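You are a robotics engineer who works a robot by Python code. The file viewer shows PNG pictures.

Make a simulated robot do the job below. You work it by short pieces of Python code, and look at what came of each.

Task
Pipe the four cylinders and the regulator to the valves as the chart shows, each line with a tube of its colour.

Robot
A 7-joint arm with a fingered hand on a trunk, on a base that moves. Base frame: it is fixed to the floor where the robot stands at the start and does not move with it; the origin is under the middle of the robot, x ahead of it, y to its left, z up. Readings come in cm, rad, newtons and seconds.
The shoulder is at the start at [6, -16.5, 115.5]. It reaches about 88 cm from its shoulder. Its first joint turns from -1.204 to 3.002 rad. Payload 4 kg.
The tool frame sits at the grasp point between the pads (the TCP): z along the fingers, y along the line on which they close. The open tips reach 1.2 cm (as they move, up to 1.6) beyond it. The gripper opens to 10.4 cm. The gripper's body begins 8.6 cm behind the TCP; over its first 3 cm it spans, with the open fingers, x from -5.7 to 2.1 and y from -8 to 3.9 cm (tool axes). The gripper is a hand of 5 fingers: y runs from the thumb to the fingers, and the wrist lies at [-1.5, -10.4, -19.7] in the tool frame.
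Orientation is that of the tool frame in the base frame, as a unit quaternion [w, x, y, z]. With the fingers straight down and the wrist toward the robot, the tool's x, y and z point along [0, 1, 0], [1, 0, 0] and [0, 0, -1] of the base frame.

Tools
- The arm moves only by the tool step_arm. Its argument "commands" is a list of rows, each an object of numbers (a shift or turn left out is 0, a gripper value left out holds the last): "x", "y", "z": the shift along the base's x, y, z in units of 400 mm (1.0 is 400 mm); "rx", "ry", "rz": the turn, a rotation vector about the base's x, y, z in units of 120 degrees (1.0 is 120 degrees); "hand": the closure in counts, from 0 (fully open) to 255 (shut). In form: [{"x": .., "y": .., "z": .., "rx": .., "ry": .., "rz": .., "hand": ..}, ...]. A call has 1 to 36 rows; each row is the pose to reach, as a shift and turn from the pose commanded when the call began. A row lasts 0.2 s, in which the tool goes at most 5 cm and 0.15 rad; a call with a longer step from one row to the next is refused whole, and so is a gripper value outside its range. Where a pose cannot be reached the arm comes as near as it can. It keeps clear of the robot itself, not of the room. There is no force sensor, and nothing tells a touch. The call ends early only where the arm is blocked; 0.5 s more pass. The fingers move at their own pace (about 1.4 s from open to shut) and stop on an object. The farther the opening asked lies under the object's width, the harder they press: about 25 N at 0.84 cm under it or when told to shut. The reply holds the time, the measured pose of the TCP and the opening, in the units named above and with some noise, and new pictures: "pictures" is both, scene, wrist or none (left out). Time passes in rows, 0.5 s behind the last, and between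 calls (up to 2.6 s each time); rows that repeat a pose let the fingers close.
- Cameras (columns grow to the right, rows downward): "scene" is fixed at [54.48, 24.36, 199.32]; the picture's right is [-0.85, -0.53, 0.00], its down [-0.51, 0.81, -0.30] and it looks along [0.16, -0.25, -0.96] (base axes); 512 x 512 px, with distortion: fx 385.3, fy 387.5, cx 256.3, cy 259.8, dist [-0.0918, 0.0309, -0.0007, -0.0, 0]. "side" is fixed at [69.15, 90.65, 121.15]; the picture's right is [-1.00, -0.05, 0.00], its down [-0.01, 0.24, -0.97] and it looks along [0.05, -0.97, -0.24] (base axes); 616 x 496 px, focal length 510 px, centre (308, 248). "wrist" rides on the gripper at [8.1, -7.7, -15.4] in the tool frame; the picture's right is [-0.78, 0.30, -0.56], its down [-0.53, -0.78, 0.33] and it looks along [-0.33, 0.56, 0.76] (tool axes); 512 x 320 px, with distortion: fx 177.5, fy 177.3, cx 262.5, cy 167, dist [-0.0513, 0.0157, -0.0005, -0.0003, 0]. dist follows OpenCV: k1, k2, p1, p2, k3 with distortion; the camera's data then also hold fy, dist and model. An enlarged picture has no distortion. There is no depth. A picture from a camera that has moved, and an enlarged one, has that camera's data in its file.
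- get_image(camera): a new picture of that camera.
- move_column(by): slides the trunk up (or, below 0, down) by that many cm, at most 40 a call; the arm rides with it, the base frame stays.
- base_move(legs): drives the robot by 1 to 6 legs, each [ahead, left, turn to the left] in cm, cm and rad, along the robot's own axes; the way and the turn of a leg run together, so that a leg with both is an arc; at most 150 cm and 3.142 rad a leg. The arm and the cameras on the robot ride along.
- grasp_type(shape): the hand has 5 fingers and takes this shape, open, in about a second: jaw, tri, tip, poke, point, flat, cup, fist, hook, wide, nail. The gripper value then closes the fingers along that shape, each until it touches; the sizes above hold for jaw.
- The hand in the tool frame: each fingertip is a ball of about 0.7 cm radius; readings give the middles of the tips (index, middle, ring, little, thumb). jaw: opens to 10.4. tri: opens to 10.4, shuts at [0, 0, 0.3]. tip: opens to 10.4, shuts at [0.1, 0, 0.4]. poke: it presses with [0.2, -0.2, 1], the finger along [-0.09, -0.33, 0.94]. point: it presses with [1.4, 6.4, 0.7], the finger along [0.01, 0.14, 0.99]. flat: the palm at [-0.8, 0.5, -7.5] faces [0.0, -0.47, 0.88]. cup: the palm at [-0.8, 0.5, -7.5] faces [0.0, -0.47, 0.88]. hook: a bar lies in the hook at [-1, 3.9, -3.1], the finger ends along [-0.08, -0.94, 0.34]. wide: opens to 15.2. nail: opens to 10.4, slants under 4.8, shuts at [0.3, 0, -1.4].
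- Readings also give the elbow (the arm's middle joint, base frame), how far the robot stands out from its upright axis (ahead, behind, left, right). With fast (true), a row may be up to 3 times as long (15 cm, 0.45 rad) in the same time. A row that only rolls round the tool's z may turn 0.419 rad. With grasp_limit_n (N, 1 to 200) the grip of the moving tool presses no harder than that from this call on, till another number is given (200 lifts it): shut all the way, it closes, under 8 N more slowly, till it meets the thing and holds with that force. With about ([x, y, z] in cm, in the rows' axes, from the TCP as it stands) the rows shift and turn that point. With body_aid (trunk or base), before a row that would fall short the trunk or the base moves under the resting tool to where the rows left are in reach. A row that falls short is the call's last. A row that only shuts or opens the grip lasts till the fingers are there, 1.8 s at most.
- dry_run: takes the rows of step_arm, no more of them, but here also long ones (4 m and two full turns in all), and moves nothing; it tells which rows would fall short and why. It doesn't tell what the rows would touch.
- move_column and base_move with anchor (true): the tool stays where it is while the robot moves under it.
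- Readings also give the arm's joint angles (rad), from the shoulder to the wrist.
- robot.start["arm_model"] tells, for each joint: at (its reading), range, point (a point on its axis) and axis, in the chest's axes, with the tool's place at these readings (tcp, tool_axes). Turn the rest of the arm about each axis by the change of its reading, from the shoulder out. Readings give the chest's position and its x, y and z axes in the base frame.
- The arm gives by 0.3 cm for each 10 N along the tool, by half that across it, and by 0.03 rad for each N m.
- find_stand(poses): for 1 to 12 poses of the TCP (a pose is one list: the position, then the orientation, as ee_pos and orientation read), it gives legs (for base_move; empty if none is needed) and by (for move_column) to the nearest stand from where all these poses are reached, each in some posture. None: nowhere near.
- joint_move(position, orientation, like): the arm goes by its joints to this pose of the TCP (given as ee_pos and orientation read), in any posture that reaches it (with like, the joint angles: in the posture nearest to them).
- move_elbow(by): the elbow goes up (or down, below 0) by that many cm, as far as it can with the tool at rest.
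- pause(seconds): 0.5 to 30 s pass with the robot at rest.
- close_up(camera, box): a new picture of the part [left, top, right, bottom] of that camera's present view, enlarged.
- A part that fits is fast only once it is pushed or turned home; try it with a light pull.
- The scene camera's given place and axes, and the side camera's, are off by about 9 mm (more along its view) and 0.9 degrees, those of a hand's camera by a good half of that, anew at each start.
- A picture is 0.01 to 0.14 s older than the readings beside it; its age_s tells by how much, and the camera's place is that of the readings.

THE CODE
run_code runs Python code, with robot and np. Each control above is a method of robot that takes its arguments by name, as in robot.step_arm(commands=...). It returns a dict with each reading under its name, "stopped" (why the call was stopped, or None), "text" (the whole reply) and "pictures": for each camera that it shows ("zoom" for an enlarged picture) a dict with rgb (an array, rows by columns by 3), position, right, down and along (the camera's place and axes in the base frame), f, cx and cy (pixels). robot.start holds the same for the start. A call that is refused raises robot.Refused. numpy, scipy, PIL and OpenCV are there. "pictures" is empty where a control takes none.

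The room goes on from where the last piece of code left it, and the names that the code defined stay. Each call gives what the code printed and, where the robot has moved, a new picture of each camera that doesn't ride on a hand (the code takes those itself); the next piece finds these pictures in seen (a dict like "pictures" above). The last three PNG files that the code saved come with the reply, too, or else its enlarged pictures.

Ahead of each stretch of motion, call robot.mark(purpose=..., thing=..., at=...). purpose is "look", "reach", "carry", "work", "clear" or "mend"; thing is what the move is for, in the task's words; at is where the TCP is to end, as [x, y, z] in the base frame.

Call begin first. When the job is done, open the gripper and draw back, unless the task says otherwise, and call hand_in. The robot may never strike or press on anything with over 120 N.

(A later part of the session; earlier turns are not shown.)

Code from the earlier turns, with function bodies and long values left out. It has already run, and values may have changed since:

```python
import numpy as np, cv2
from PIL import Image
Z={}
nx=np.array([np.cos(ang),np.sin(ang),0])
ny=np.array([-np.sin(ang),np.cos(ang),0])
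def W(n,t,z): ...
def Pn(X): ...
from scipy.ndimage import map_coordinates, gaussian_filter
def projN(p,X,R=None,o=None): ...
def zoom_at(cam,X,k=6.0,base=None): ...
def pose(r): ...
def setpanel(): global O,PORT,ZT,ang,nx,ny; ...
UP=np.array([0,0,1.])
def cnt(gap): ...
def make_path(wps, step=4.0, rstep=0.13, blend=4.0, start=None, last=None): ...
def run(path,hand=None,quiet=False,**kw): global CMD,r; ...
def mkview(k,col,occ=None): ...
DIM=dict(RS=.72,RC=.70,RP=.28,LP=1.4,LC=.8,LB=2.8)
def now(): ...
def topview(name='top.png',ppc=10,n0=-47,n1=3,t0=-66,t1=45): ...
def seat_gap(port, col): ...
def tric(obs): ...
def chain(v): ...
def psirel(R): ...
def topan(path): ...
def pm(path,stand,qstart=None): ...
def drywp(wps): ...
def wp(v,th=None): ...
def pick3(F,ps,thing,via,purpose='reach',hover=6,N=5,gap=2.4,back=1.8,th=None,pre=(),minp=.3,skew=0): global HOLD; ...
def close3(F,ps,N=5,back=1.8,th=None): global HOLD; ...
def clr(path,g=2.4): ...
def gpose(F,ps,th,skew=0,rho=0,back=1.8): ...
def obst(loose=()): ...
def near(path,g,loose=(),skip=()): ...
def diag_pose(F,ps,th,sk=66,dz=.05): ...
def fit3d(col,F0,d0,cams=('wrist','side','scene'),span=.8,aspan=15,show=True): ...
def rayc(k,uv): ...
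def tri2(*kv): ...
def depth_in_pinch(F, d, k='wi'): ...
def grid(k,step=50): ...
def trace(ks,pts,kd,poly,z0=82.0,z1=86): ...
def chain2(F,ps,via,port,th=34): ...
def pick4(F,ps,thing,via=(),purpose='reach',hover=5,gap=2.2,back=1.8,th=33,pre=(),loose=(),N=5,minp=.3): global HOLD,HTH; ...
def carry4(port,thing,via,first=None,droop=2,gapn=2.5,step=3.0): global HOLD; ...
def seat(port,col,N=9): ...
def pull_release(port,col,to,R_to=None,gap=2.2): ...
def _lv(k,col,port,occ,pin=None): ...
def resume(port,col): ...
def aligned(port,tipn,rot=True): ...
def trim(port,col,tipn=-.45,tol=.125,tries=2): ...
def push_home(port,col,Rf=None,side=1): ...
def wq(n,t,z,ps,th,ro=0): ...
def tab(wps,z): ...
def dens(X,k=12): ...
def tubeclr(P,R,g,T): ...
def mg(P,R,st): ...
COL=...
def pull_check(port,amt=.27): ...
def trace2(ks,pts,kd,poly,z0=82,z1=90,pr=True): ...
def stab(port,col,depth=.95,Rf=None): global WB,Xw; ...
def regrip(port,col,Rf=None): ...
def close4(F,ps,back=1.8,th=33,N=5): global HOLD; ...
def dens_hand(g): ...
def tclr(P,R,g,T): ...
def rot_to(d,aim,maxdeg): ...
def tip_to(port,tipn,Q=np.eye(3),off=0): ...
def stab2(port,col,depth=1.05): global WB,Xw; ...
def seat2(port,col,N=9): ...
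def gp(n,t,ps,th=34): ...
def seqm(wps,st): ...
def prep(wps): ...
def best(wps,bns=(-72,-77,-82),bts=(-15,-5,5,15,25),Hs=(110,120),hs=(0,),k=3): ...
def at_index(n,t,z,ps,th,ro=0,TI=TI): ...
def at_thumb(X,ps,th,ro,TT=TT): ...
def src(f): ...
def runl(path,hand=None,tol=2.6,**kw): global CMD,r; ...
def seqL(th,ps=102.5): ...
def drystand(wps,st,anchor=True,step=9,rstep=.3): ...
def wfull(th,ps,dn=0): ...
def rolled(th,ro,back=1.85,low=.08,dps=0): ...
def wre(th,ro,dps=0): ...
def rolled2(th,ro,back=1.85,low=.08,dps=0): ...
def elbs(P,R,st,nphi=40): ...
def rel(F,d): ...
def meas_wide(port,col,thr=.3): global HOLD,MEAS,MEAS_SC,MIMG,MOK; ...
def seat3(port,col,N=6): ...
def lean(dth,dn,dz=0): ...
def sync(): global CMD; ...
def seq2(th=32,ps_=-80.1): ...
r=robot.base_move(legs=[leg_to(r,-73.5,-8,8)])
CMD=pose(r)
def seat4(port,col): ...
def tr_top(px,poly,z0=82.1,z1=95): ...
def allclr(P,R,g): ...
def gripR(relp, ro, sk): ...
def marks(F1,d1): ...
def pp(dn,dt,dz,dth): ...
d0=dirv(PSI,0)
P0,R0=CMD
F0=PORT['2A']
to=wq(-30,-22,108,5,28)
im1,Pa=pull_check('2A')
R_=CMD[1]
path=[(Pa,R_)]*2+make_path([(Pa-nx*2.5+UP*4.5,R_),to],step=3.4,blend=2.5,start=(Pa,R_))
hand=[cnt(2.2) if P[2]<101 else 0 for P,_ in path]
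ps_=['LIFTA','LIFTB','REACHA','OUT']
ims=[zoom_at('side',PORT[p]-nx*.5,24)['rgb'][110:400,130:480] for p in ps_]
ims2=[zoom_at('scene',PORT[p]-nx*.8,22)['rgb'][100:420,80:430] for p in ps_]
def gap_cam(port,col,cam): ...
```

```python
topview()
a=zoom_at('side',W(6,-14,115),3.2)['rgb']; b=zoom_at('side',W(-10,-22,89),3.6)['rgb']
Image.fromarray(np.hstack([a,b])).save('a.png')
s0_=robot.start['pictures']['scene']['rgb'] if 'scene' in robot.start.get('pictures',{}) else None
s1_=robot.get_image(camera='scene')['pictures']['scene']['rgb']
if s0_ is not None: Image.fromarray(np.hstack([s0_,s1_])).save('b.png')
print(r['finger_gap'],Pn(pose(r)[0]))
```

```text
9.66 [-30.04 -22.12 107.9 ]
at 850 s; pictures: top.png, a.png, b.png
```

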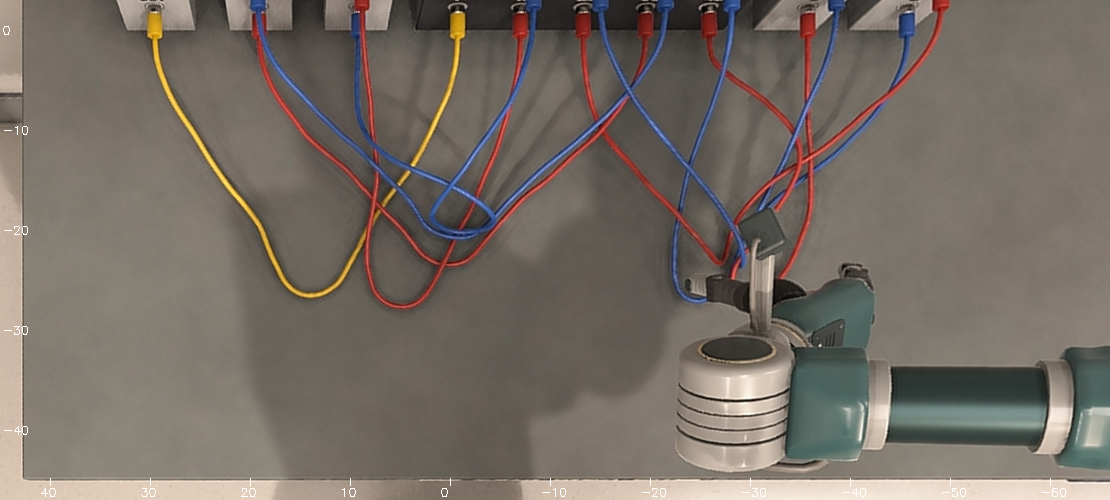

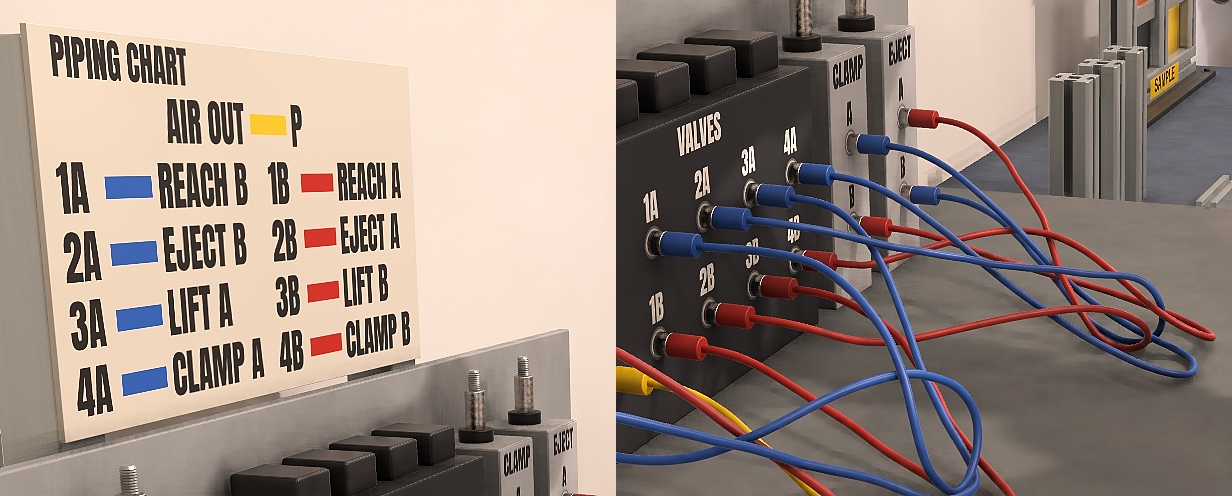

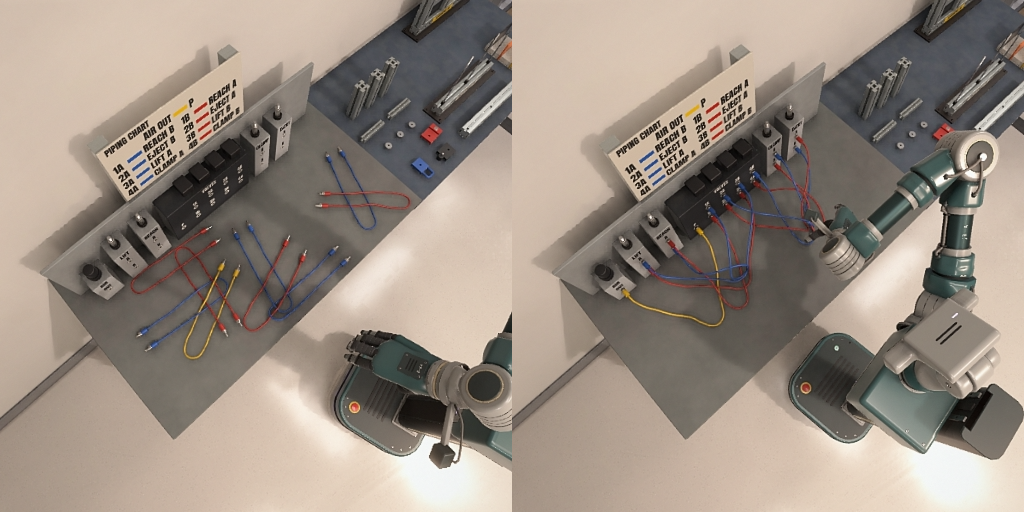

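Request:
hand_in()

```text
Handed in.
```

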